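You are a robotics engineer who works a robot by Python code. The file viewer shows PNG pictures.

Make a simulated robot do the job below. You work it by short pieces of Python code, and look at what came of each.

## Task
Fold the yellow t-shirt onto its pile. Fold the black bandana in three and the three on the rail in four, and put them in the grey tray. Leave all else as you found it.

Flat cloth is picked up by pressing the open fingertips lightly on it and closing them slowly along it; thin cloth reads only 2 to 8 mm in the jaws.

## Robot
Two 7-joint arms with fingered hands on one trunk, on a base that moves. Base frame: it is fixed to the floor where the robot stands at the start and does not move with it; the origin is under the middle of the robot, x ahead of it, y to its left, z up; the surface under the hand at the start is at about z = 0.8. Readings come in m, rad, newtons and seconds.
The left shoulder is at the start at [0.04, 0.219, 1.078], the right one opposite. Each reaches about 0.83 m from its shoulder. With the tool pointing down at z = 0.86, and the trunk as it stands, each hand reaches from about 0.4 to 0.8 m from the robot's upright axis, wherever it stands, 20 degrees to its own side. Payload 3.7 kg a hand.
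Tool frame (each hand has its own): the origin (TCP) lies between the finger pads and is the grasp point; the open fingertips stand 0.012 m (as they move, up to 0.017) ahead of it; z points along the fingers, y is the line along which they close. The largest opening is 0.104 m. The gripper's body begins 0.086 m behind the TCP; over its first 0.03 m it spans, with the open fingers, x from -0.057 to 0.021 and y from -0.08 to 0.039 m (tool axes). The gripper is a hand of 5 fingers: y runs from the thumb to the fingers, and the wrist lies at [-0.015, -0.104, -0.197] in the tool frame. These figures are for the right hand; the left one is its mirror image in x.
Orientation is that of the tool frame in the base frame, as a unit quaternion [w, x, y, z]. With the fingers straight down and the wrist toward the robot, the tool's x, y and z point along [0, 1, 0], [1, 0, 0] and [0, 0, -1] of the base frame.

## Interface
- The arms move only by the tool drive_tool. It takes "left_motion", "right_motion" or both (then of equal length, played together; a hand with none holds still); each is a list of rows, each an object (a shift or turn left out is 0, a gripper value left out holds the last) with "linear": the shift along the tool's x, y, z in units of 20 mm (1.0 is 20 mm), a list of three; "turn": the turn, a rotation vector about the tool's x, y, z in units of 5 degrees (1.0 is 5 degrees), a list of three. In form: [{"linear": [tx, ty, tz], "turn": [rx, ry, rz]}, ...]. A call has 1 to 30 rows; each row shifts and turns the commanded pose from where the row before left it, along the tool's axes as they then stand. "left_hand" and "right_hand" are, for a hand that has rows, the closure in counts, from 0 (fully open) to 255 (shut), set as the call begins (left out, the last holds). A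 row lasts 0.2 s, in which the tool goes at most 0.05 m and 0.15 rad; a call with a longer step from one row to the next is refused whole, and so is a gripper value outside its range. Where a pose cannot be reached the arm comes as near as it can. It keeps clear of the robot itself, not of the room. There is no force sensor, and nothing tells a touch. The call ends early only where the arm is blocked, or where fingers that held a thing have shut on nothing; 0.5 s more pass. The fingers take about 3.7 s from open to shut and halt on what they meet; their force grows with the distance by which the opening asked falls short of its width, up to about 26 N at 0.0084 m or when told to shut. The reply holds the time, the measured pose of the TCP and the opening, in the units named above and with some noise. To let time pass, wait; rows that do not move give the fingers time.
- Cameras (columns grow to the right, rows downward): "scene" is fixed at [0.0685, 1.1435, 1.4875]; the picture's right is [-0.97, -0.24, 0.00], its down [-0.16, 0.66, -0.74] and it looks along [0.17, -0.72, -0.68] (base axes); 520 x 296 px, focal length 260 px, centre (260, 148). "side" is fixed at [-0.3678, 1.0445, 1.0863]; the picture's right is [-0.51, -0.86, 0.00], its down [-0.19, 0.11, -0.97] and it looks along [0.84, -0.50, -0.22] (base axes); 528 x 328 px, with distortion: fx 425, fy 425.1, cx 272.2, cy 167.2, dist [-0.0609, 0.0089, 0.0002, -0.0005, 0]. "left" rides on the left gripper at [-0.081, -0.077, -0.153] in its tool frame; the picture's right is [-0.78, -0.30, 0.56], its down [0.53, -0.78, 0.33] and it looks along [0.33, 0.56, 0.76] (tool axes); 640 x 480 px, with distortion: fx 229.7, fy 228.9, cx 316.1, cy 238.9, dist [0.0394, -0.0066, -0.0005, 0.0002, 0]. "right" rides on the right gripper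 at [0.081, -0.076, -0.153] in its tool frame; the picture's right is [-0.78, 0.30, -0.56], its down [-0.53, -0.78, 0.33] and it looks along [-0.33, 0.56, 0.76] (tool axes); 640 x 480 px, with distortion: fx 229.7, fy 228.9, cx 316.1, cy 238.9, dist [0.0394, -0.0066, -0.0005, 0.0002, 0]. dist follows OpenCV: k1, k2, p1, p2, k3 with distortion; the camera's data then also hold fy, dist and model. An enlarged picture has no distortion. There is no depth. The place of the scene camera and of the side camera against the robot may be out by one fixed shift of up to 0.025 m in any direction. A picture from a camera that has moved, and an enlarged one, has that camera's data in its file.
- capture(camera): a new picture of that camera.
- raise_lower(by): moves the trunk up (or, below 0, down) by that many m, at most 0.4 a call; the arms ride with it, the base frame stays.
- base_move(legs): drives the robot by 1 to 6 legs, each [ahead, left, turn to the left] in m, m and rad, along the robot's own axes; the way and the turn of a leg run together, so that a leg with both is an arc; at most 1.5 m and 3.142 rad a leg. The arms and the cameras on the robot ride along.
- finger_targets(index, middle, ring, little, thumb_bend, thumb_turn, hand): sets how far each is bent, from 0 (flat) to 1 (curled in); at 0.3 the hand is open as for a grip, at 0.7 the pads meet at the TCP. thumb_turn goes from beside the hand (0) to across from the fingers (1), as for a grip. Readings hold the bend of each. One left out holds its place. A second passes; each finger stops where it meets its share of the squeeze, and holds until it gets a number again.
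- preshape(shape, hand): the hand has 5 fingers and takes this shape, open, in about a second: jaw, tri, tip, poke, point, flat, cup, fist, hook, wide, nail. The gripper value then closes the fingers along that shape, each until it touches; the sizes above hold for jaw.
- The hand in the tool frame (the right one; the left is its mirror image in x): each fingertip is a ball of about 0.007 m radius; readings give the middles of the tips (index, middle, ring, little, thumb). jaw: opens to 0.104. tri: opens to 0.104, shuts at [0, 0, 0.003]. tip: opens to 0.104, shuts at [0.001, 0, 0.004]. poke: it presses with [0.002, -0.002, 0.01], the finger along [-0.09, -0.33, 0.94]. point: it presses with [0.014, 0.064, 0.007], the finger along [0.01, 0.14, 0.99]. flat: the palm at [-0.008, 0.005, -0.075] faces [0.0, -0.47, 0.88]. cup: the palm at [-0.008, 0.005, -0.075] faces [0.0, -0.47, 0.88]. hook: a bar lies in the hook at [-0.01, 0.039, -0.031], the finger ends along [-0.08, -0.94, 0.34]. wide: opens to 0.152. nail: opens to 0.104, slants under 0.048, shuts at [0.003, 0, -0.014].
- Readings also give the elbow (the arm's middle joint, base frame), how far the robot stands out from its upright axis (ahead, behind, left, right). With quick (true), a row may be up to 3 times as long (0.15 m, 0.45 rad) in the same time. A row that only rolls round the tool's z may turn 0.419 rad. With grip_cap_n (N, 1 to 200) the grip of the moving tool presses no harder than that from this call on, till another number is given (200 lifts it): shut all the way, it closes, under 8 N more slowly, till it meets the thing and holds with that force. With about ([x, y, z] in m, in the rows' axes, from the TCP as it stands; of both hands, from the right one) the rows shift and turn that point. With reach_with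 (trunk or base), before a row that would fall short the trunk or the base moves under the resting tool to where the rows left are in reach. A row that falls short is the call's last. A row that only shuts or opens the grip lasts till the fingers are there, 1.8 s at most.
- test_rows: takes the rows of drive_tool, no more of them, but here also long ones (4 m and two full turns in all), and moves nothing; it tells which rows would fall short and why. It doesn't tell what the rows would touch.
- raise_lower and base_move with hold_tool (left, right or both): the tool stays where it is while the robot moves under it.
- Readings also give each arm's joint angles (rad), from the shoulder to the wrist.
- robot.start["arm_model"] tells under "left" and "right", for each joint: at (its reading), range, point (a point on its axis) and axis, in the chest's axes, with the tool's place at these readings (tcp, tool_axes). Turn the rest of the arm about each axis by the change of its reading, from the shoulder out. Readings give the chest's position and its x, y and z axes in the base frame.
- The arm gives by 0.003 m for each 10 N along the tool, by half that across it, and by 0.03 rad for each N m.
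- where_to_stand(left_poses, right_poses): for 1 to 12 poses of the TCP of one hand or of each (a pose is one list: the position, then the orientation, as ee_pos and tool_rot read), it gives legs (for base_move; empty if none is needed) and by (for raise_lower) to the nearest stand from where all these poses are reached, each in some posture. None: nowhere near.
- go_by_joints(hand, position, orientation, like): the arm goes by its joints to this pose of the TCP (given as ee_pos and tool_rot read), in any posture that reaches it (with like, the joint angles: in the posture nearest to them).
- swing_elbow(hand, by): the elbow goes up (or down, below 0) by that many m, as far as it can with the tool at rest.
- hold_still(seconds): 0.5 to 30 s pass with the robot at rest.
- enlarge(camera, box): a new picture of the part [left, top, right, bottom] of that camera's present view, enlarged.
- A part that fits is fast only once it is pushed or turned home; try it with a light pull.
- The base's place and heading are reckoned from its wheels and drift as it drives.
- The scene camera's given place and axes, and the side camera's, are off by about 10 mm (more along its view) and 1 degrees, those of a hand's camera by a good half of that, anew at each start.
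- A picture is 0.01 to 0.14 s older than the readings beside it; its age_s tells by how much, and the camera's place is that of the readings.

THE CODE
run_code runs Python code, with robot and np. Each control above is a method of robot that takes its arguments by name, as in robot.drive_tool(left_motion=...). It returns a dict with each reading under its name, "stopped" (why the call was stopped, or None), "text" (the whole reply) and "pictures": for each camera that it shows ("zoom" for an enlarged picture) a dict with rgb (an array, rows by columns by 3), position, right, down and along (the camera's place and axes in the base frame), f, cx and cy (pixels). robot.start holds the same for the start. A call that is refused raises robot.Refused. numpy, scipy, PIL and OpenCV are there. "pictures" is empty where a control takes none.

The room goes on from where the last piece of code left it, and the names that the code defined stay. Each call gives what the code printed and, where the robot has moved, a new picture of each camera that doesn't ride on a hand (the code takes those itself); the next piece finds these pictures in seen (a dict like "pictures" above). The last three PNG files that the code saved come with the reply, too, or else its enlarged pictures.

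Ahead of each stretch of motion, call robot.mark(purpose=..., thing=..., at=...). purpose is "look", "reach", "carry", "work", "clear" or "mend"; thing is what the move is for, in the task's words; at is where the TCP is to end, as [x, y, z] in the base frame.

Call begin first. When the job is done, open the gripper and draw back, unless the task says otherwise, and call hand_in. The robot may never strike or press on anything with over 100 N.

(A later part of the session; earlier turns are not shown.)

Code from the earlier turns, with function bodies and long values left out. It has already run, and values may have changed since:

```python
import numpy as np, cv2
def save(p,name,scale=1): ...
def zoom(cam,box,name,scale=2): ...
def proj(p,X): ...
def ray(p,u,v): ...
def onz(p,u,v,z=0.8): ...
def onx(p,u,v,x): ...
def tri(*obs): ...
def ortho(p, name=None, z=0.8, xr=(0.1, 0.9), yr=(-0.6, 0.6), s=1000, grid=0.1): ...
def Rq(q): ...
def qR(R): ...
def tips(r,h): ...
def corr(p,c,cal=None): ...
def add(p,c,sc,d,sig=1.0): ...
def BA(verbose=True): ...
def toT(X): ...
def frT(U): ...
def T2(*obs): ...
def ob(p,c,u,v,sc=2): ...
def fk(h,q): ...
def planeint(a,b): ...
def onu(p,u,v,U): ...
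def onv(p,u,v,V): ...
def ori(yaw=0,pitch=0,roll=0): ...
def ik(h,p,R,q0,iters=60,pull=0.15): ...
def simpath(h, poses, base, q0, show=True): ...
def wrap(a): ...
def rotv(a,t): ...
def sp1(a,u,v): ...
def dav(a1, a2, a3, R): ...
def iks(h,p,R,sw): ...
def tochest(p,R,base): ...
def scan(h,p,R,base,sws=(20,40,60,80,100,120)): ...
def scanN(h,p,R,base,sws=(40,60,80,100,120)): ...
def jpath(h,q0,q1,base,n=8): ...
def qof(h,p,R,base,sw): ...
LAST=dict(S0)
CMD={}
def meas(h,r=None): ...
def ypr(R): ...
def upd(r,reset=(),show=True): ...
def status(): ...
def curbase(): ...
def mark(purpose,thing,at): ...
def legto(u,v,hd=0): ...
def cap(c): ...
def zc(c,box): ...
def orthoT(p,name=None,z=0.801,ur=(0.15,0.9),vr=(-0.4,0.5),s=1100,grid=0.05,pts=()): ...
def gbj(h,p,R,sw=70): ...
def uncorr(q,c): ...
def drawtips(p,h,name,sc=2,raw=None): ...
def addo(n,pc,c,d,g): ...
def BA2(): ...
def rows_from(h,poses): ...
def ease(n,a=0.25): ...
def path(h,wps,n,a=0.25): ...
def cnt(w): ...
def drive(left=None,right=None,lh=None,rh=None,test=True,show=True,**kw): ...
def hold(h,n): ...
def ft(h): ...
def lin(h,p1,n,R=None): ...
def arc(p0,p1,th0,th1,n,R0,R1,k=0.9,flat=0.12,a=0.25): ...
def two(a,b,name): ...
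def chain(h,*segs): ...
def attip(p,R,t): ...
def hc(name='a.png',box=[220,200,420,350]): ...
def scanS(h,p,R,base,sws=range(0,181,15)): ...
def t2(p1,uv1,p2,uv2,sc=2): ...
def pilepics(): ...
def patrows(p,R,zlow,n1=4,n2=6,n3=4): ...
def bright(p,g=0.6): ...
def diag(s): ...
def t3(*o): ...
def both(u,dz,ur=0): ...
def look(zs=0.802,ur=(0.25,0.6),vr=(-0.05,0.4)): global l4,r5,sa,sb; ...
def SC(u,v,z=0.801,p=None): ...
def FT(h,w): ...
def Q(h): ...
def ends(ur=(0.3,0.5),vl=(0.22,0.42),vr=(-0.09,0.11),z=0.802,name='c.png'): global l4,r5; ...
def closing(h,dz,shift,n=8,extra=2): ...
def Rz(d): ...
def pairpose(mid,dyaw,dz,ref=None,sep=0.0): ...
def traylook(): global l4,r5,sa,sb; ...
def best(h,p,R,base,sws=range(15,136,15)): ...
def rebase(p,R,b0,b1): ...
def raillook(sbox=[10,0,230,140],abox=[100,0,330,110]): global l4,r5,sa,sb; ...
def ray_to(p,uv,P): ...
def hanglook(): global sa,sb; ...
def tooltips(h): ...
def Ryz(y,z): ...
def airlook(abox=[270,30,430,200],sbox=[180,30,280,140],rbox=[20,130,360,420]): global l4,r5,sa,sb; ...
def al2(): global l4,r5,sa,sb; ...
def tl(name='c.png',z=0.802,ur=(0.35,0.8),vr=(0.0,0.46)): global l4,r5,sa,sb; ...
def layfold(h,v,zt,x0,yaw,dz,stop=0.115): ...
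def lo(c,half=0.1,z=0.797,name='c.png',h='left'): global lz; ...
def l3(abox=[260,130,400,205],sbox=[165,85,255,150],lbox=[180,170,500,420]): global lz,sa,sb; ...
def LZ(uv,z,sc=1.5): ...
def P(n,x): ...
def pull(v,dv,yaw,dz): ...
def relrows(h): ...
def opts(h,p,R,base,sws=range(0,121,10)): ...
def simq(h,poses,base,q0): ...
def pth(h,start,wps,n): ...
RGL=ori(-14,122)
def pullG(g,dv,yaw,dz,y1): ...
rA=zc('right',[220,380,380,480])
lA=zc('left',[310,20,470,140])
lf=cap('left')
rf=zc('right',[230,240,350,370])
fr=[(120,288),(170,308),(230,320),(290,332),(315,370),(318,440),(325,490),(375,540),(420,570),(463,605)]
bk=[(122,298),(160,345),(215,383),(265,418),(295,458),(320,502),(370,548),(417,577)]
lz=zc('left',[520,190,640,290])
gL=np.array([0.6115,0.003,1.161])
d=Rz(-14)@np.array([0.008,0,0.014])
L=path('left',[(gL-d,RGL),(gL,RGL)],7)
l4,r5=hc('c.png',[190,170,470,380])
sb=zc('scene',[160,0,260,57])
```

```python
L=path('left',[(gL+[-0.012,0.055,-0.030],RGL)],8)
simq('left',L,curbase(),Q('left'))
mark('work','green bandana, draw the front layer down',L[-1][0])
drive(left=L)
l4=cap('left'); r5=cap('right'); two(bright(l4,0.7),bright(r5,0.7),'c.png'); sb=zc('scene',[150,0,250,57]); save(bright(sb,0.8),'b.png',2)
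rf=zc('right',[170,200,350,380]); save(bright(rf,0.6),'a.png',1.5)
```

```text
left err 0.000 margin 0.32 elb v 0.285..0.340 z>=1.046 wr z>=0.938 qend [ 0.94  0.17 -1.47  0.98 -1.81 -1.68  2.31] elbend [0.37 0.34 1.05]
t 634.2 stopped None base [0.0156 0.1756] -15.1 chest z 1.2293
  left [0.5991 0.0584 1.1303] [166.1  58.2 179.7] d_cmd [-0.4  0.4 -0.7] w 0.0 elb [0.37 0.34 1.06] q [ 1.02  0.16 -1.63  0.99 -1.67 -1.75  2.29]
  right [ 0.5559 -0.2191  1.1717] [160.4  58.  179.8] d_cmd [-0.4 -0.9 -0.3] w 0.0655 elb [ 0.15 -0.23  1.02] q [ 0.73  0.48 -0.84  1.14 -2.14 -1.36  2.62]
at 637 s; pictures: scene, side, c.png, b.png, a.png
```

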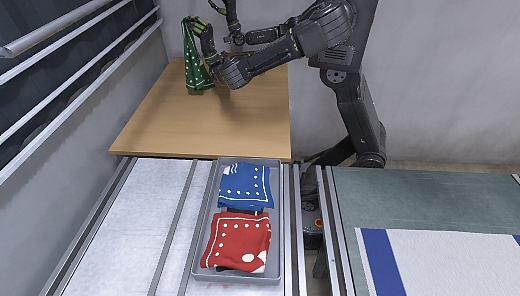

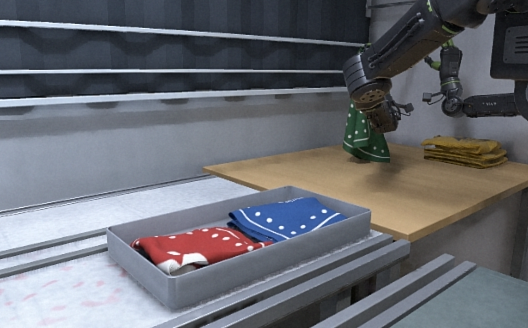

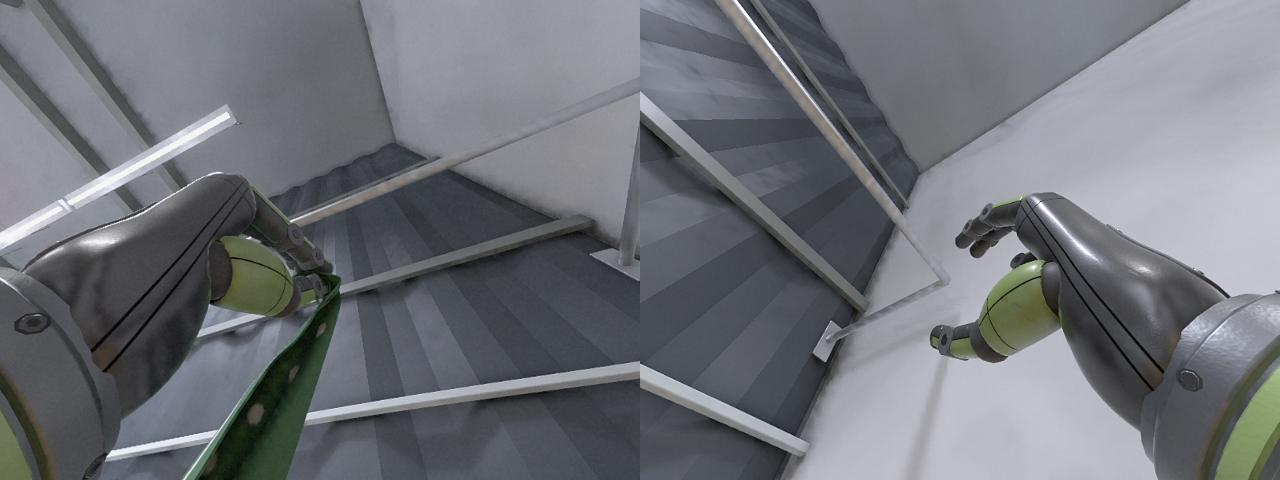

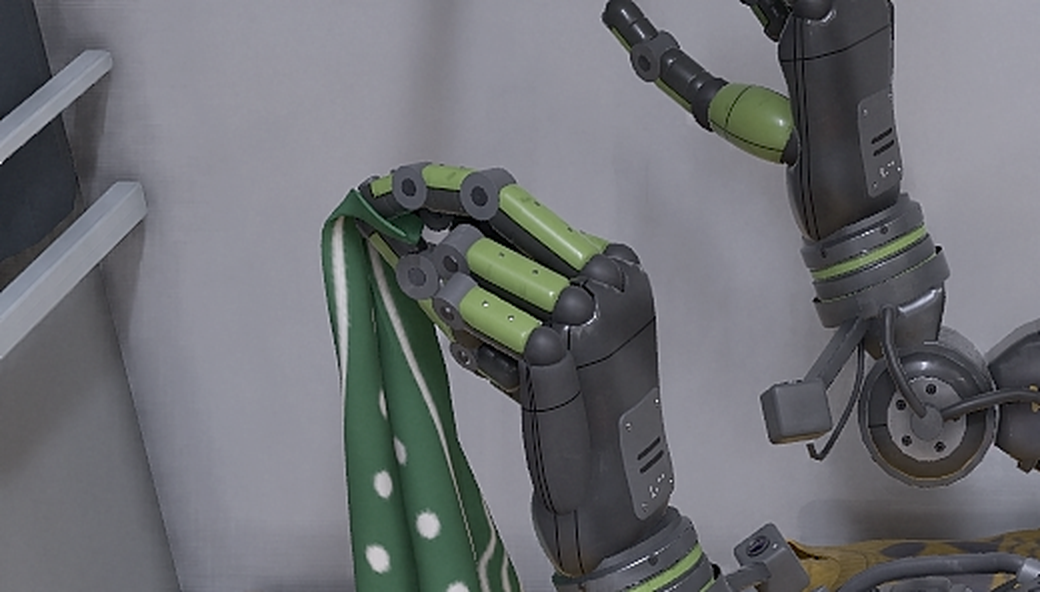

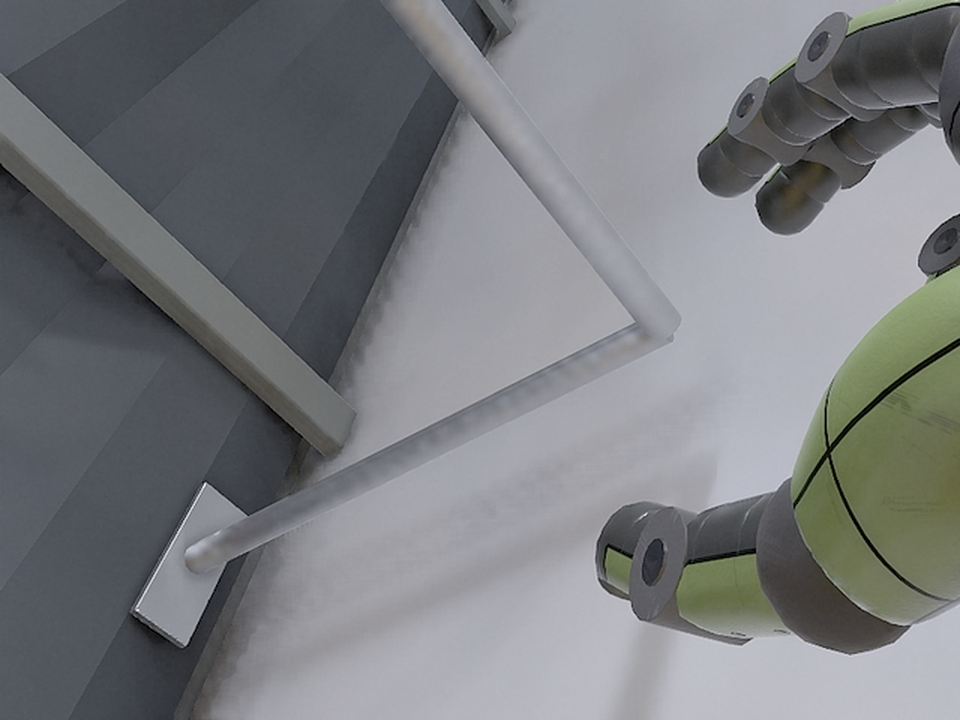

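```python
sb=zc('scene',[150,5,260,105]); save(bright(sb,0.7),'b.png',2); sa=zc('side',[300,80,440,175]); save(bright(sa,0.7),'a.png',2)
print(tooltips('left')[[0,1,4]]); lz=zc('left',[250,230,390,340]); save(bright(lz,0.6),'c.png',1.2)
```

```text
[[-0.0084 -0.0008  0.0023]
 [ 0.0083  0.0007  0.0049]
 [ 0.0013 -0.0106  0.0036]]
at 642 s; pictures: b.png, a.png, c.png
```

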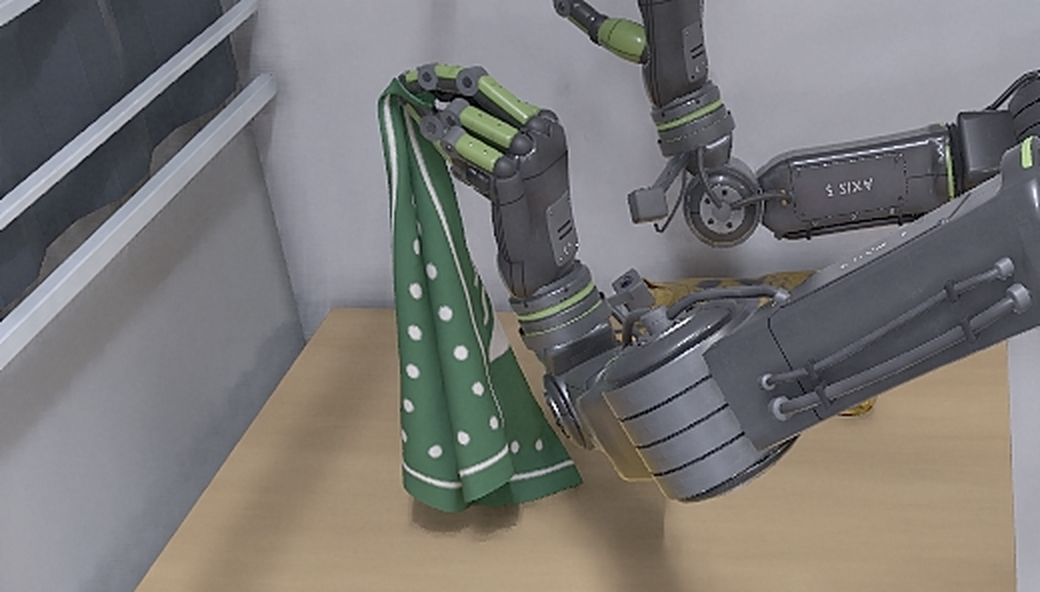

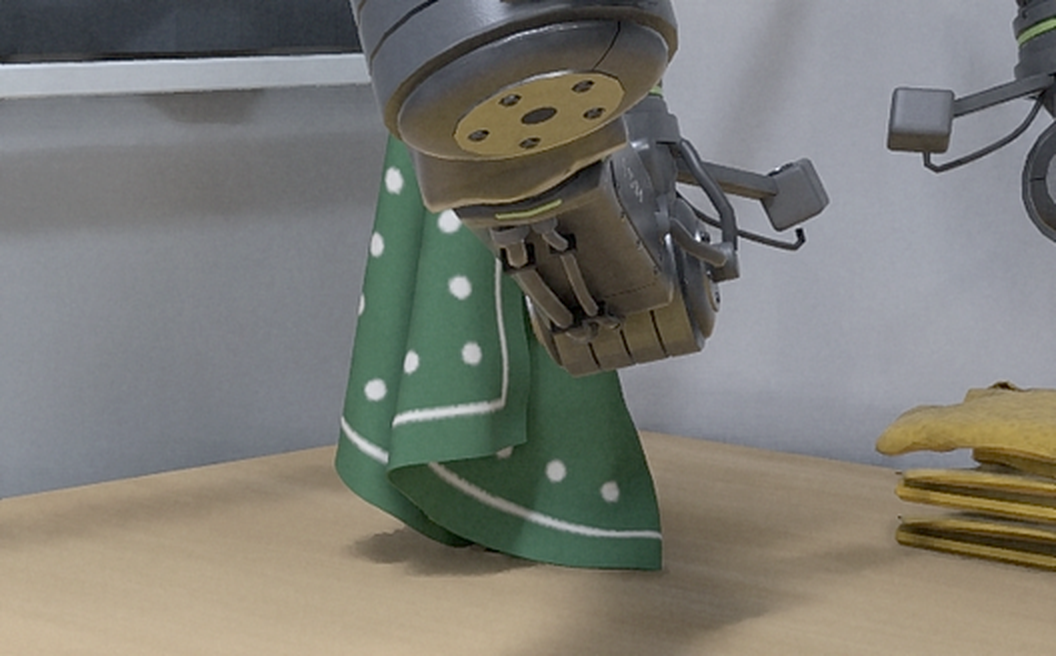

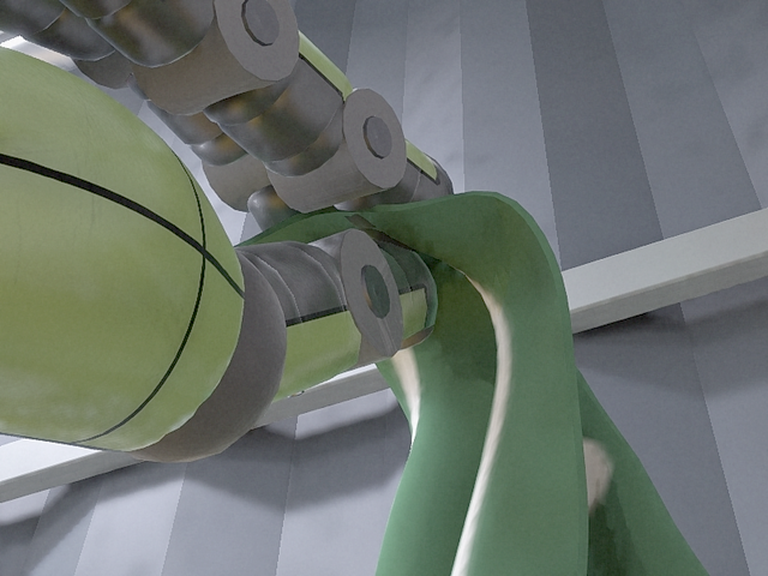

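```python
P('FR',t2(sb,(512,478),sa,(527,441))); P('FR line',t2(sb,(507,452),sa,(504,403))); P('panel fold',t2(sb,(463,503),sa,(390,468))); P('big wave',t2(sb,(581,484),sa,(660,568)))
b=curbase()
L=path('left',[((0.575,0.095,1.20),ori(-12,100)),((0.545,0.135,1.285),ori(-8,55))],14)
simq('left',L,b,Q('left'))
print(rebase(*L[-1],b,(-0.185,0.19,0,b[3]))[0], rebase(*CMD['right'],b,(-0.185,0.19,0,b[3]))[0])
mark('mend','green bandana, lift it to catch the second corner',L[-1][0])
drive(left=L)
t0=LAST['t']
r=robot.base_move(legs=[legto(-0.185,0.19,0)]); upd(r,('left','right')); print(r['stopped'],LAST['t']-t0,curbase(),LAST['stands out'])
```

```text
FR [0.578  0.0513 0.8568] [0.0098 0.0098]
FR line [0.581  0.0573 0.8773] [0.0039 0.0039]
panel fold [0.6133 0.0903 0.849 ] [0.0018 0.0018]
big wave [ 0.5503 -0.0266  0.7991] [0.0011 0.0011]
  left err 0.000 margin 0.21 elb v 0.354..0.452 z>=1.063 wr z>=0.950 qend [ 1.23  0.39 -0.89  2.23 -0.14 -1.8   0.92] elbend [0.41 0.4  1.14]
[0.33740471 0.28839982 1.285     ] [ 0.44034682 -0.04964365  1.172     ]
t 646.3 stopped None base [0.0156 0.1756] -15.1 chest z 1.2307
  left [0.544  0.1352 1.2855] [-7.9 55.  -0.2] d_cmd [-1.   0.2  0.5] w 0.0 elb [0.42 0.43 1.18] q [ 1.36  0.46 -1.03  2.23 -0.04 -1.82  1.08]
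  right [ 0.556  -0.2184  1.1716] [160.4  58.  179.8] d_cmd [-0.3 -0.2 -0.4] w 0.0655 elb [ 0.15 -0.23  1.03] q [ 0.73  0.48 -0.84  1.14 -2.14 -1.36  2.63]
t 648.9 stopped None base [-0.1898  0.1868] -0.0 chest z 1.2306
  left [0.3341 0.2861 1.2859] [ 6.5 55.   0.2] d_cmd [0. 0. 0.] w 0.0 elb [0.14 0.54 1.18] q [ 1.36  0.46 -1.03  2.23 -0.05 -1.82  1.08]
  right [ 0.4363 -0.0532  1.172 ] [175.1  57.9 179.7] d_cmd [0. 0. 0.] w 0.0655 elb [ 0.05 -0.16  1.03] q [ 0.73  0.48 -0.84  1.14 -2.14 -1.36  2.63]
None 2.6000000000000227 (np.float64(-0.1877), np.float64(0.1913), np.float64(-0.03267527790682839), np.float64(1.2306)) [0.66, 0.29, 0.42, 0.43]
at 649 s; pictures: scene, side
```

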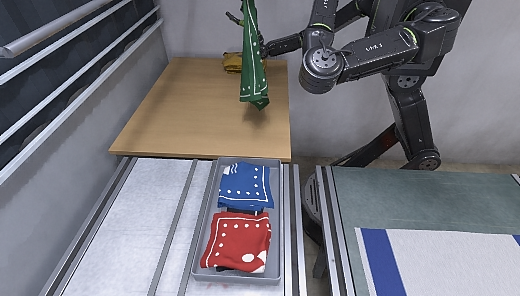

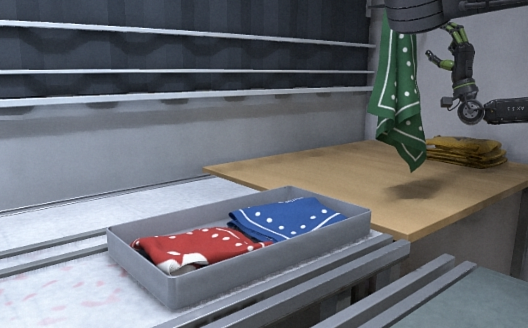

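```python
import time; time.sleep(2)
sb=zc('scene',[180,0,320,120]); save(bright(sb,0.65),'b.png',2); sa=zc('side',[320,20,480,180]); save(bright(sa,0.65),'a.png',2)
l4=cap('left'); save(bright(l4,0.65),'c.png',1.6)
```

```text
at 654 s; pictures: b.png, a.png, c.png
```

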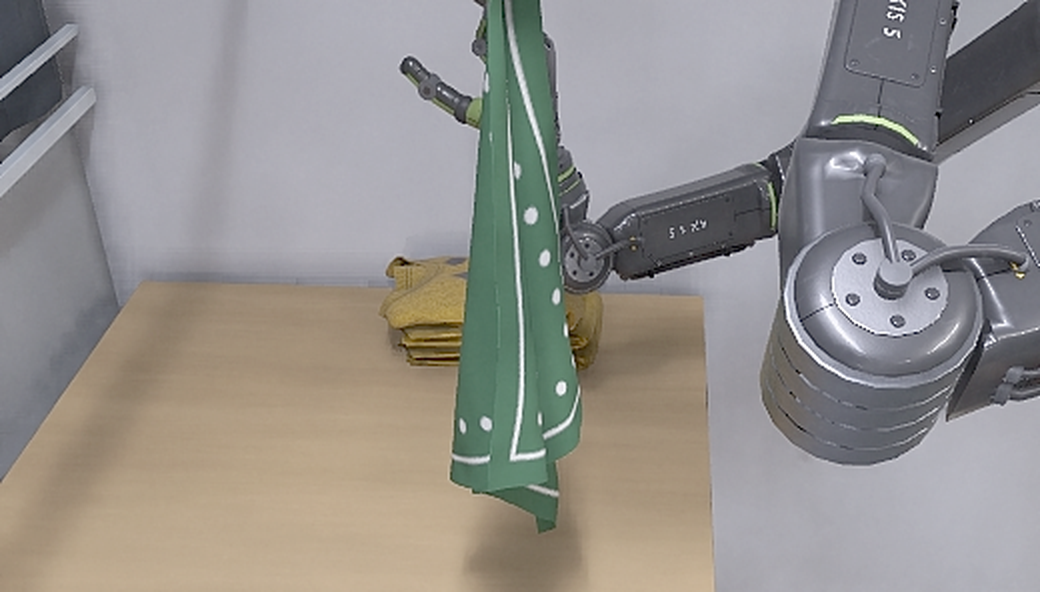

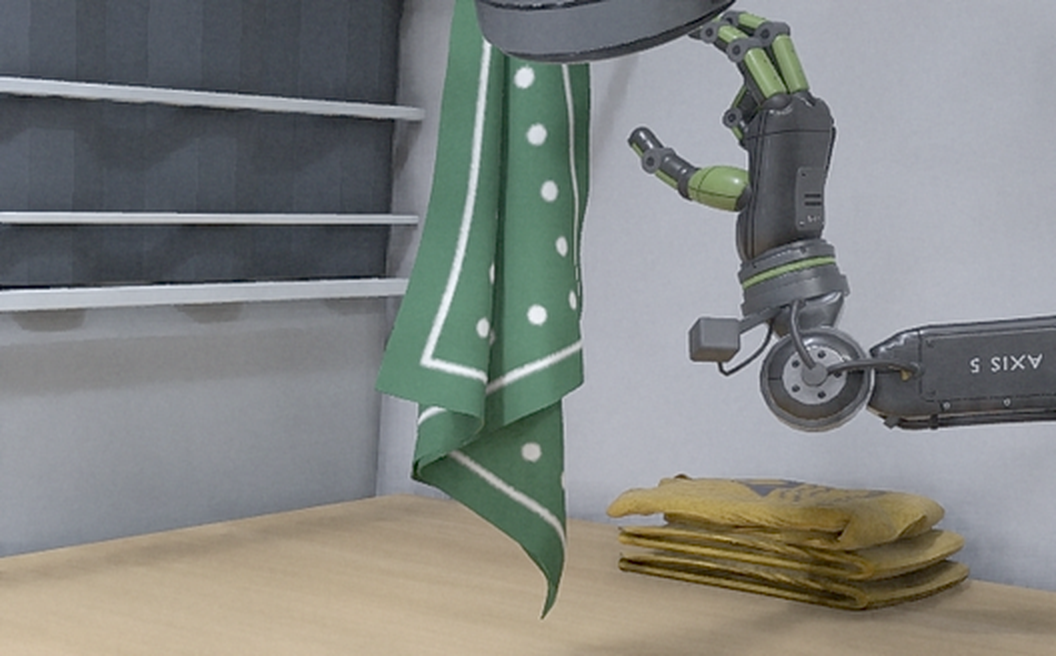

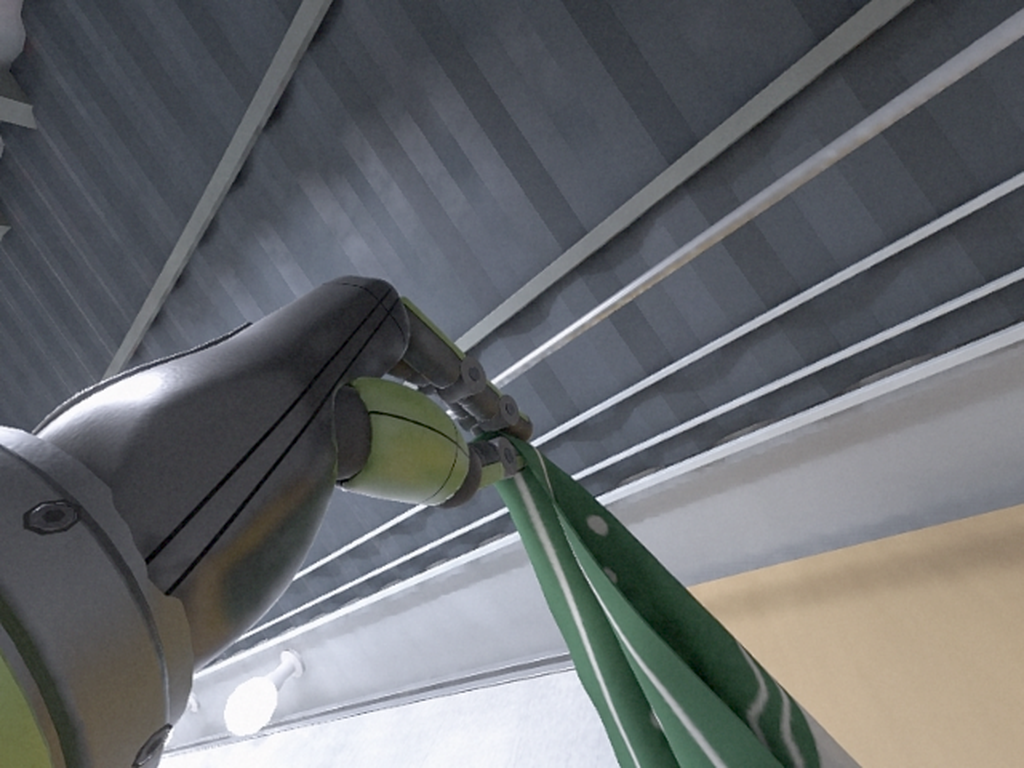

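```python
for n,a,b_ in [('dot7',(556,297),(549,190)),('dot8',(567,330),(561,245)),('dot9',(577,362),(573,298)),('dot9b',(561,387),(537,314)),('dot6',(544,258),(536,133)),('FR?',(579,447),(583,382)),('BL',(488,488),(377,390)),('BL line',(512,458),(424,361)),('bottom',(540,533),(543,620)),('far bulge',(451,480),(414,475))]:
    P(n,t2(sb,a,sa,b_))
print(ori(0,0,60).round(2)); print(ori(0,0,-60).round(2))
b=curbase()
for yaw in (0,-20,20):
    print(yaw,[(ro,best('right',(0.29,0.24,0.99),ori(yaw,0,ro),b)) for ro in (45,60,75,90)])
```

```text
dot7 [0.3163 0.2861 1.0896] [0.0003 0.0003]
dot8 [0.3098 0.2804 1.0627] [0.0006 0.0006]
dot9 [0.3032 0.2755 1.0362] [0.0009 0.0009]
dot9b [0.3126 0.2941 1.0275] [0.0001 0.0001]
dot6 [0.3237 0.2901 1.1179] [0.0003 0.0003]
FR? [0.2935 0.2912 0.9876] [0.01 0.01]
BL [0.3574 0.3653 0.989 ] [0.0005 0.0005]
BL line [0.3419 0.3489 1.0037] [0.001 0.001]
bottom [0.3371 0.2228 0.8512] [0.0023 0.0023]
far bulge [0.3999 0.2696 0.9314] [0.0007 0.0007]
[[ 0.    1.    0.  ]
 [ 0.5   0.    0.87]
 [ 0.87  0.   -0.5 ]]
[[ 0.    1.    0.  ]
 [ 0.5   0.   -0.87]
 [-0.87  0.   -0.5 ]]
0 [(45, 'D0.37 m0.55@105'), (60, 'D0.38 m0.58@75'), (75, 'D0.40 m0.66@60'), (90, 'D0.43 m0.79@90')]
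-20 [(45, 'D0.35 m0.46@90'), (60, 'D0.35 m0.45@75'), (75, 'D0.36 m0.51@45'), (90, 'D0.39 m0.59@15')]
20 [(45, 'D0.42 m0.75@90'), (60, 'D0.44 m0.83@90'), (75, 'D0.46 m0.91@60'), (90, 'D0.48 m0.68@45')]
at 654 s; pictures: none, as the robot has not moved
```

```python
RW=ori(10,0,70)
for wps in ([((0.40,0.0,1.13),ori(5,75,20)),((0.33,0.08,1.07),ori(10,30,50)),((0.275,0.15,1.045),RW)],):
    R_=path('right',wps,22); q=simq('right',R_,curbase(),Q('right'))
    print(robot.test_rows(right_motion=rows_from('right',R_))['text'][:150])
mark('reach','green bandana, second corner',R_[-1][0])
drive(right=R_,rh=cnt(0.05))
r5=cap('right'); save(bright(r5,0.65),'c.png',1.6)
sb=zc('scene',[200,20,320,120]); save(bright(sb,0.65),'b.png',2); sa=zc('side',[340,40,500,180]); save(bright(sa,0.65),'a.png',2)
```

```text
right err 0.000 margin 0.39 elb v -0.304..-0.173 z>=1.027 wr z>=0.982 qend [ 1.39  0.97 -1.8   1.94  0.25  0.06  2.42] elbend [ 0.04 -0.28  1.19]
every row is in reach
right fingertips at the last pose, as now bent (base frame): [[0.283, 0.211, 1.051], [0.285, 0.205, 1.035], [0.261, 0.132, 1.04]
t 658.7 stopped None base [-0.1897  0.1868] -0.0 chest z 1.2309
  left [0.335  0.2862 1.2851] [ 6.5 55.   0.2] d_cmd [ 0.8  0.2 -0.8] w 0.0 elb [0.14 0.54 1.18] q [ 1.36  0.46 -1.03  2.23 -0.05 -1.82  1.08]
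  right [0.2755 0.1499 1.0453] [ 9.9 -0.2 70.2] d_cmd [ 0.5 -0.1  0.3] w 0.0498 elb [ 0.04 -0.28  1.19] q [ 1.36  0.98 -1.75  1.94 -0.11  0.07  2.77]
at 659 s; pictures: scene, side, c.png, b.png, a.png
```

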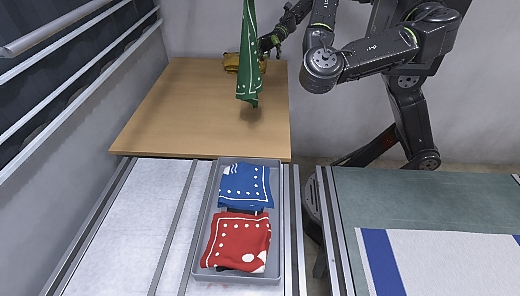

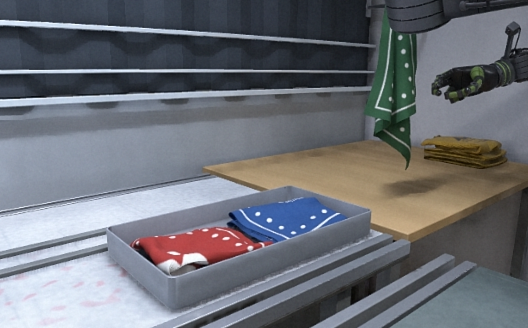

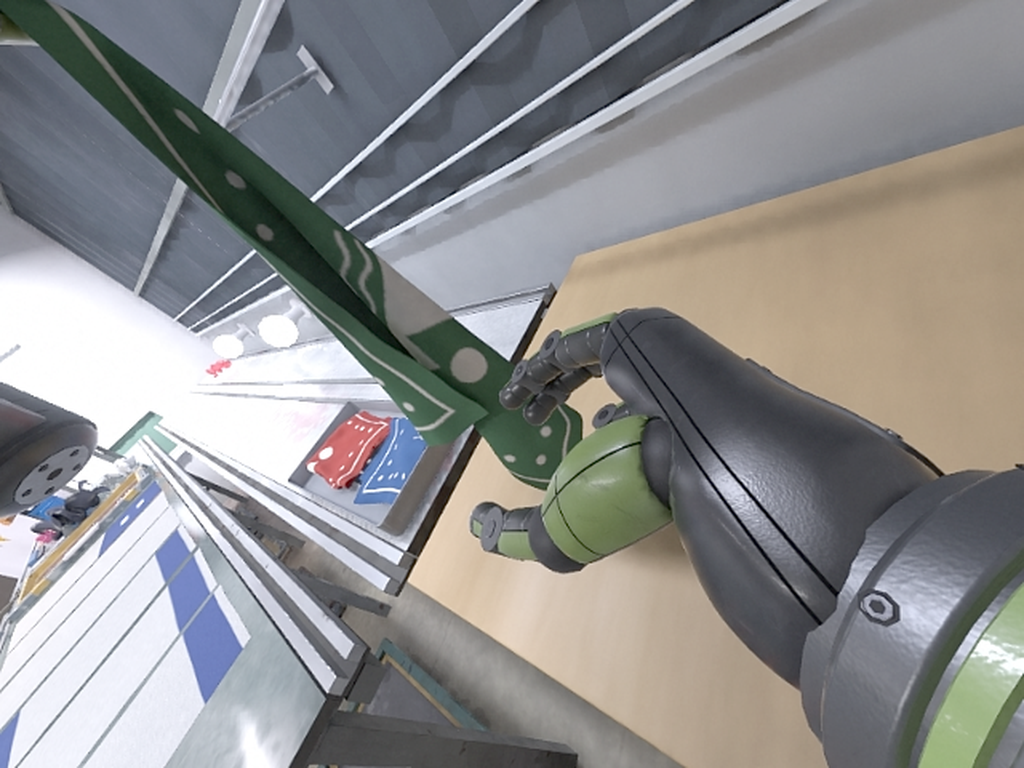

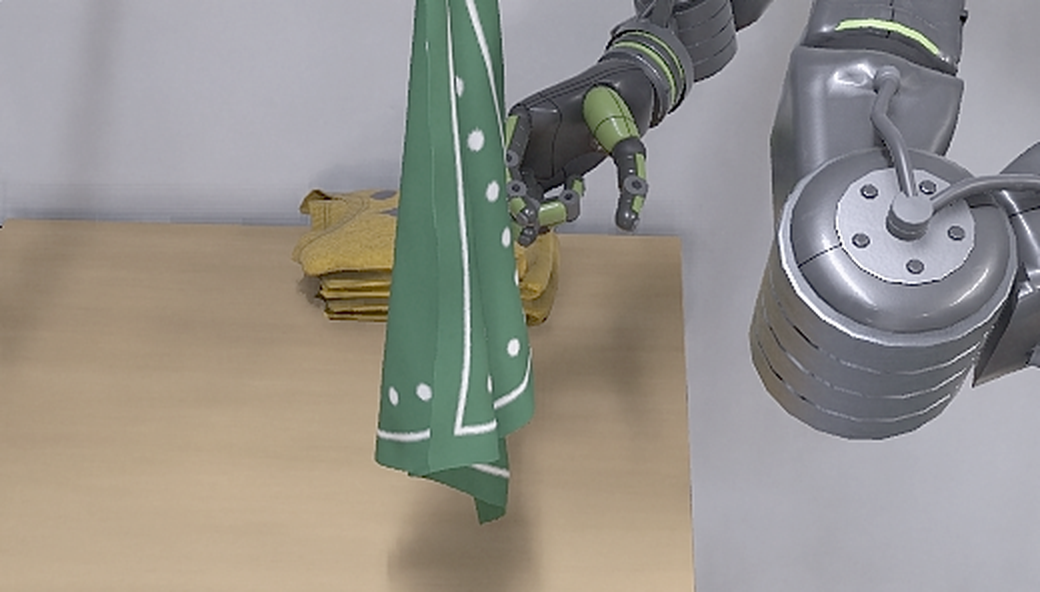

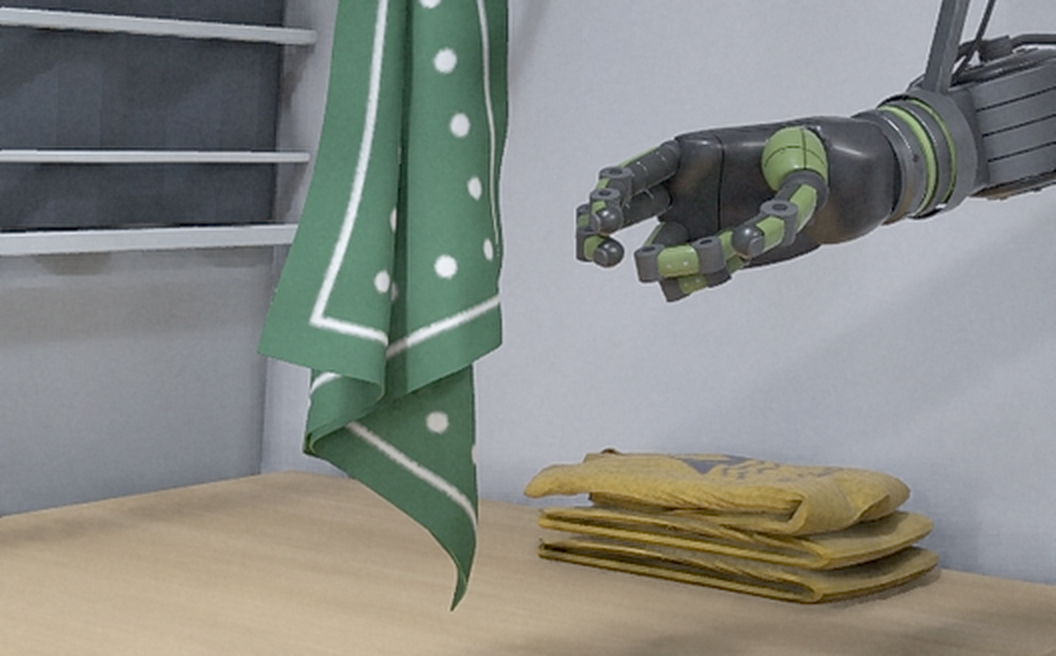

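```python
time.sleep(2)
rf=zc('right',[200,170,380,330]); sa=zc('side',[360,60,450,140]); sb=zc('scene',[225,50,285,115]); rf2=zc('right',[200,170,380,330])
save(bright(rf,0.55),'c.png',1.6); save(bright(sa,0.65),'a.png',2); save(bright(sb,0.65),'b.png',2)
print(np.abs(rf['rgb'].astype(int)-rf2['rgb']).mean())
```

```text
5.872149522569444
at 659 s; pictures: c.png, a.png, b.png
```

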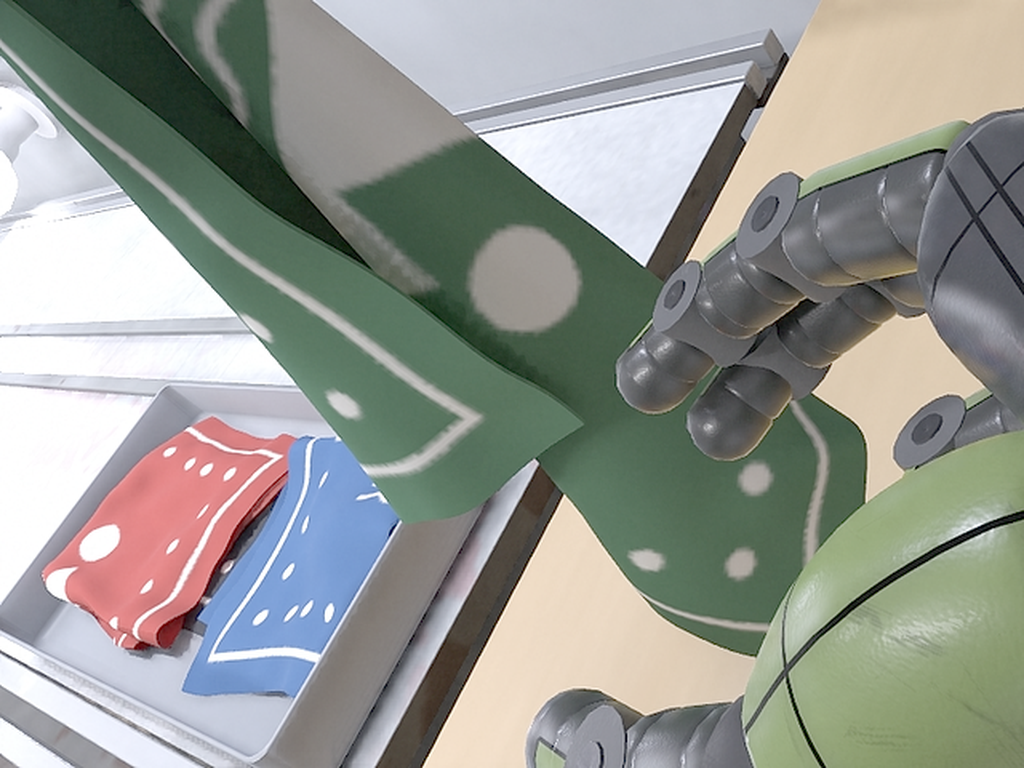

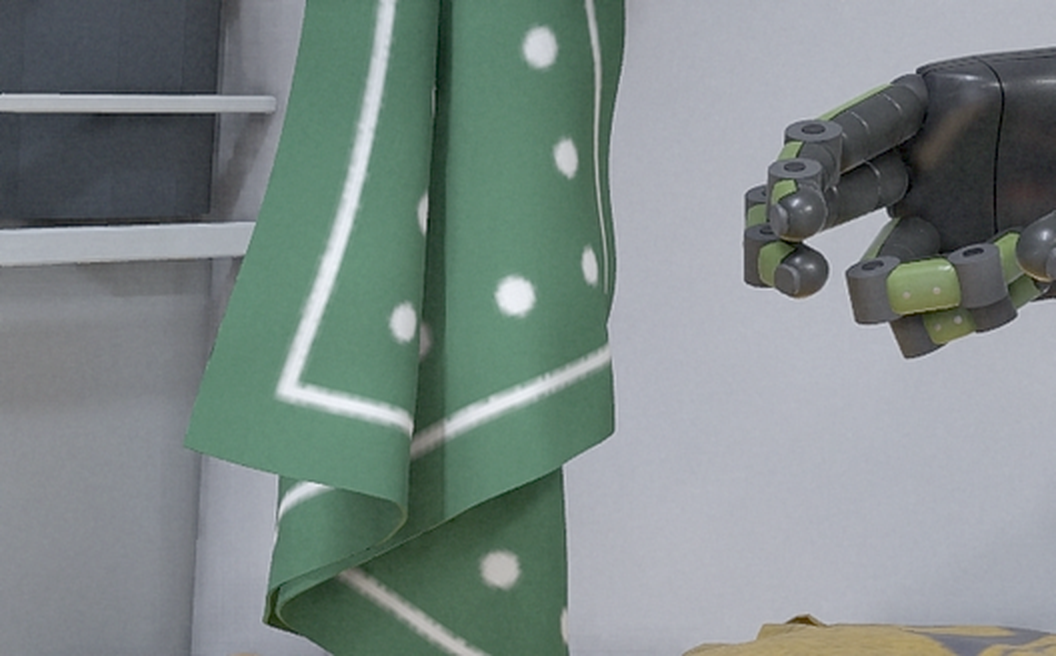

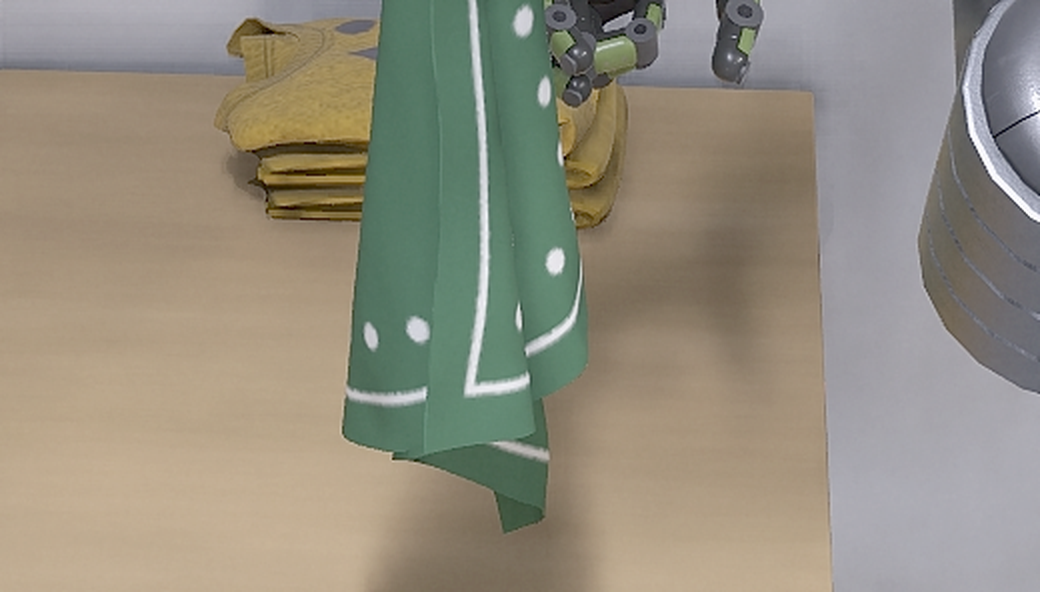

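```python
d9=T2((rf,344/1.6,405/1.6),(sa,590/2,266/2)); d8=T2((rf,256/1.6,327/1.6),(sa,566/2,158/2)); P('dot9',d9); P('dot8',d8)
P('idx tip seen',t2(sb,(571,50),sa,(800,212))); P('thumb seen',t2(sb,(731,64),sa,(1048,250))); print(ft('right')[[0,1,4]])
cam=toT(rf['position'])
def ray(p,x,y,ts):
    a=toT(onz(p,x,y,1.0))-toT(p['position']); a/=np.linalg.norm(a)
    return [toT(p['position'])+a*t for t in ts]
for name,xy in (('line corner',(476,417)),('corner',(583,425))):
    print(name)
    for X in ray(rf,xy[0]/1.6,xy[1]/1.6,np.arange(0.25,0.33,0.01)):
        print('  ',X.round(3),'d9 %.3f d8 %.3f'%(np.linalg.norm(X-d9[0]),np.linalg.norm(X-d8[0])),'to FL %.3f'%np.linalg.norm(X-meas('left')[0]),'side px',(proj(sa,frT(X))*2).round(),'scene',(proj(sb,frT(X))*2).round())
print('big dot',[X.round(3) for X in ray(rf,524/1.6,279/1.6,(0.28,0.30,0.32,0.34))],[round(float(np.linalg.norm(X-meas('left')[0])),3) for X in ray(rf,524/1.6,279/1.6,(0.28,0.30,0.32,0.34))])
```

```text
dot9 [0.3029 0.2769 1.0357] [0.0015 0.0015]
dot8 [0.3067 0.2856 1.0634] [0.0019 0.0019]
idx tip seen [0.3141 0.1508 1.0454] [0.0001 0.0001]
thumb seen [0.247  0.1415 1.0372] [0.0002 0.0002]
[[0.3053 0.1621 1.0514]
 [0.3069 0.1564 1.0352]
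 [0.2422 0.147  1.0444]]
line corner
Traceback (most recent call last):
  File "code237", line 9, in <module>
    for X in ray(rf,xy[0]/1.6,xy[1]/1.6,np.arange(0.25,0.33,0.01)):
             ~~~^^^^^^^^^^^^^^^^^^^^^^^^^^^^^^^^^^^^^^^^^^^^^^^^^^
  File "code237", line 5, in ray
    a=toT(onz(p,x,y,1.0))-toT(p['position']); a/=np.linalg.norm(a)
          ~~~^^^^^^^^^^^
  File "code3", line 22, in onz
    o,d=ray(p,u,v); return o+d*(z-o[2])/d[2]
        ~~~^^^^^^^
TypeError: ray() missing 1 required positional argument: 'ts'
at 659 s; pictures: none, as the robot has not moved
```

```python
import linecache, ast
rayts=None
found=[]
for i in range(1,237):
    src=''.join(linecache.getlines('code%d'%i))
    if 'def ray(' in src:
        for n in ast.parse(src).body:
            if isinstance(n,ast.FunctionDef) and n.name=='ray': found.append((i,ast.get_source_segment(src,n)))
print(found)
exec(found[-1][1],globals())
P('check',t2(sb,(571,50),sa,(800,212)))
def along(p,x,y,ts):
    o,d=ray(p,x,y); d=d/np.linalg.norm(d); return [toT(o+d*t) for t in ts]
for name,xy in (('line corner',(476,417)),('corner',(583,425))):
    print(name)
    for X in along(rf,xy[0]/1.6,xy[1]/1.6,np.arange(0.25,0.33,0.01)):
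        print('  ',X.round(3),'d9 %.3f d8 %.3f'%(np.linalg.norm(X-d9[0]),np.linalg.norm(X-d8[0])),'to FL %.3f'%np.linalg.norm(X-meas('left')[0]),'side px',(proj(sa,frT(X))*2).round(),'scene',(proj(sb,frT(X))*2).round())
print('big dot',[(X.round(3),round(float(np.linalg.norm(X-meas('left')[0])),3)) for X in along(rf,524/1.6,279/1.6,(0.26,0.28,0.30,0.32))])
```

```text
[(3, "def ray(p,u,v):\n    K=np.array([[p['f'],0,p['cx']],[0,p.get('fy',p['f']),p['cy']],[0,0,1]])\n    D=np.array(p['dist']) if p.get('dist') is not None else np.zeros(5)\n    xy=cv2.undistortPointsIter(np.array([[[u,v]]],float),K,D,None,None,(3,50,1e-9)).ravel()\n    d=xy[0]*np.array(p['right'])+xy[1]*np.array(p['down'])+np.array(p['along'])\n    return np.array(p['position']),d/np.linalg.norm(d)")]
check [0.3141 0.1508 1.0454] [0.0001 0.0001]
line corner
   [0.303 0.22  1.038] d9 0.057 d8 0.070 to FL 0.257 side px [704. 245.] scene [588. 143.]
   [0.306 0.228 1.033] d9 0.049 d8 0.065 to FL 0.260 side px [677. 265.] scene [579. 164.]
   [0.309 0.236 1.028] d9 0.042 d8 0.061 to FL 0.264 side px [648. 286.] scene [570. 186.]
   [0.312 0.244 1.022] d9 0.037 d8 0.059 to FL 0.267 side px [620. 307.] scene [560. 208.]
   [0.315 0.252 1.017] d9 0.034 d8 0.058 to FL 0.271 side px [592. 328.] scene [551. 230.]
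   [0.318 0.259 1.012] d9 0.034 d8 0.059 to FL 0.275 side px [563. 349.] scene [542. 251.]
   [0.322 0.267 1.006] d9 0.036 d8 0.062 to FL 0.280 side px [535. 370.] scene [533. 273.]
   [0.325 0.275 1.001] d9 0.041 d8 0.066 to FL 0.285 side px [506. 391.] scene [523. 295.]
   [0.328 0.283 0.996] d9 0.048 d8 0.071 to FL 0.290 side px [478. 412.] scene [514. 317.]
corner
   [0.312 0.204 1.023] d9 0.074 d8 0.091 to FL 0.276 side px [698. 299.] scene [567. 160.]
   [0.316 0.212 1.017] d9 0.069 d8 0.088 to FL 0.279 side px [671. 321.] scene [557. 182.]
   [0.319 0.219 1.011] d9 0.065 d8 0.086 to FL 0.283 side px [643. 344.] scene [547. 204.]
   [0.323 0.226 1.005] d9 0.063 d8 0.085 to FL 0.287 side px [615. 367.] scene [537. 225.]
   [0.326 0.233 0.999] d9 0.062 d8 0.085 to FL 0.291 side px [587. 389.] scene [528. 247.]
   [0.33  0.24  0.993] d9 0.062 d8 0.087 to FL 0.296 side px [560. 411.] scene [518. 269.]
   [0.333 0.248 0.987] d9 0.064 d8 0.089 to FL 0.300 side px [532. 434.] scene [508. 291.]
   [0.337 0.255 0.981] d9 0.068 d8 0.093 to FL 0.306 side px [504. 457.] scene [498. 313.]
   [0.34  0.262 0.975] d9 0.073 d8 0.097 to FL 0.311 side px [476. 479.] scene [488. 335.]
big dot [(array([0.337, 0.222, 1.046]), 0.248), (array([0.346, 0.237, 1.036]), 0.254), (array([0.354, 0.252, 1.026]), 0.262), (array([0.363, 0.267, 1.016]), 0.271)]
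at 659 s; pictures: none, as the robot has not moved
```

```python
lz=zc('left',[380,360,560,480]); save(bright(lz,0.5),'a.png',1.5)
rg=zc('right',[150,100,330,270]); save(bright(rg,0.5),'b.png',1.5)
```

```text
at 659 s; pictures: a.png, b.png
```

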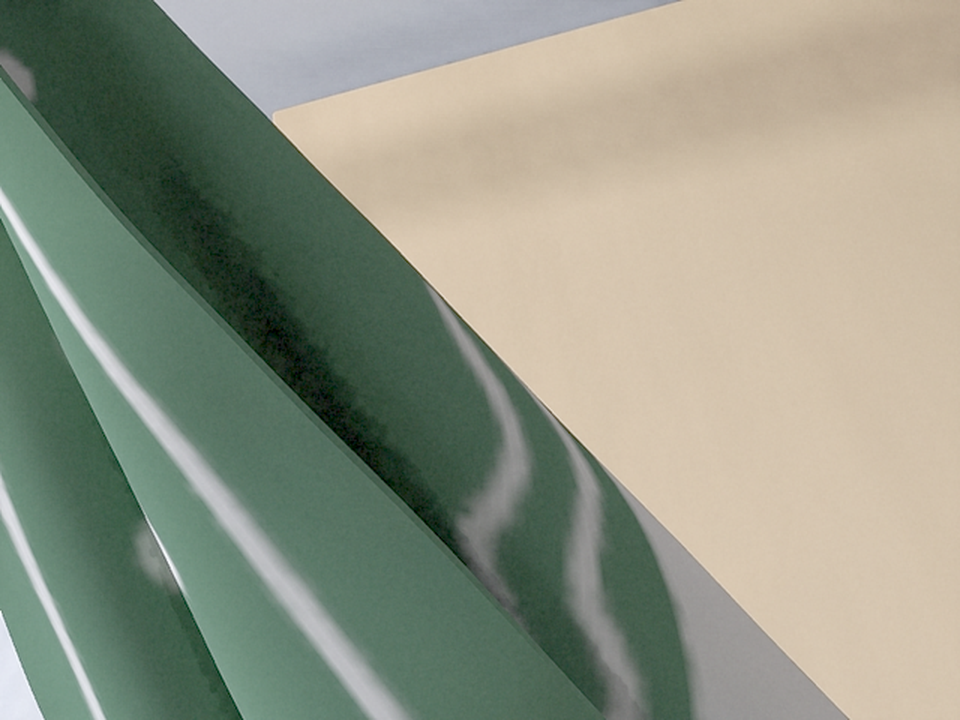

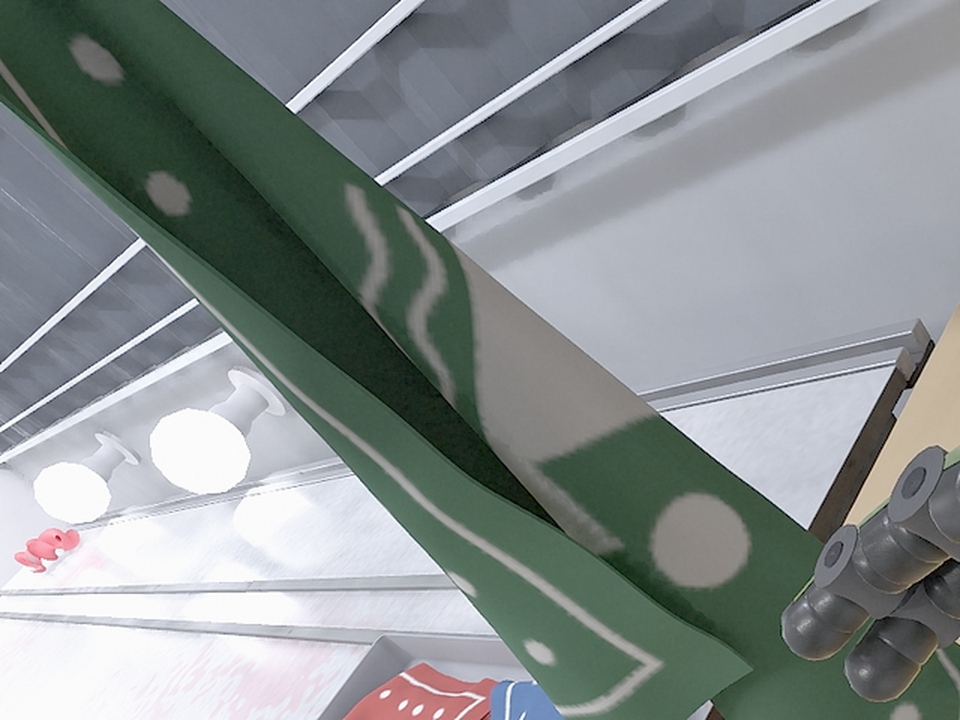

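```python
for n,a,b_ in [('w1 start',(430,288),(350,188)),('w1 bend',(520,455),(380,262)),('w1 bend2',(472,530),(368,300)),('w2 bend',(592,495),(437,275)),('w2 bend2',(578,580),(415,322))]:
    P(n,T2((lz,a[0]/1.5,a[1]/1.5),(rg,b_[0]/1.5,b_[1]/1.5)))
X0=T2((lz,578/1.5,580/1.5),(rg,415/1.5,322/1.5))[0]
for X in along(rg,700/1.5,540/1.5,(0.25,0.26,0.27,0.28,0.29,0.30)): print(X.round(3),round(float(np.linalg.norm(X-X0)),3),(proj(sa,frT(X))*2).round())
```

```text
w1 start [0.3485 0.2512 1.1539] [0.0025 0.0025]
w1 bend [0.3393 0.25   1.1391] [0.0033 0.0033]
w1 bend2 [0.335  0.2594 1.1343] [0.0031 0.0031]
w2 bend [0.3443 0.246  1.1285] [0.0046 0.0046]
w2 bend2 [0.3356 0.2516 1.125 ] [0.0031 0.0031]
[0.333 0.214 1.05 ] 0.084 [621. 195.]
[0.337 0.222 1.046] 0.085 [590. 213.]
[0.341 0.229 1.041] 0.087 [559. 231.]
[0.346 0.237 1.036] 0.091 [528. 249.]
[0.35  0.244 1.031] 0.095 [497. 268.]
[0.354 0.252 1.026] 0.101 [467. 286.]
at 659 s; pictures: none, as the robot has not moved
```

```python
L=path('left',[((0.335,0.315,1.27),ori(0,15))],10)
simq('left',L,curbase(),Q('left'))
mark('mend','green bandana, let it fan out',L[-1][0])
drive(left=L)
time.sleep(2.5)
r5=cap('right'); save(bright(r5,0.6),'c.png',1.6)
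sb=zc('scene',[190,20,310,130]); save(bright(sb,0.65),'b.png',2); sa=zc('side',[320,40,480,190]); save(bright(sa,0.65),'a.png',2)
```

```text
left err 0.000 margin 0.12 elb v 0.536..0.556 z>=1.182 wr z>=1.320 qend [ 1.6   0.54 -0.9   1.87  0.89 -1.86  0.97] elbend [0.13 0.56 1.25]
t 661.2 stopped None base [-0.1897  0.1868] -0.0 chest z 1.2321
  left [0.3357 0.3147 1.27  ] [ 0.2 15.2 -0.1] d_cmd [ 0.7 -0.3 -0. ] w 0.0 elb [0.14 0.55 1.25] q [ 1.57  0.5  -0.85  1.87  0.85 -1.9   0.95]
  right [0.2754 0.1497 1.045 ] [10.  -0.  70.2] d_cmd [ 0.4 -0.3 -0. ] w 0.0498 elb [ 0.04 -0.28  1.19] q [ 1.35  0.98 -1.74  1.94 -0.12  0.07  2.78]
at 664 s; pictures: scene, side, c.png, b.png, a.png
```

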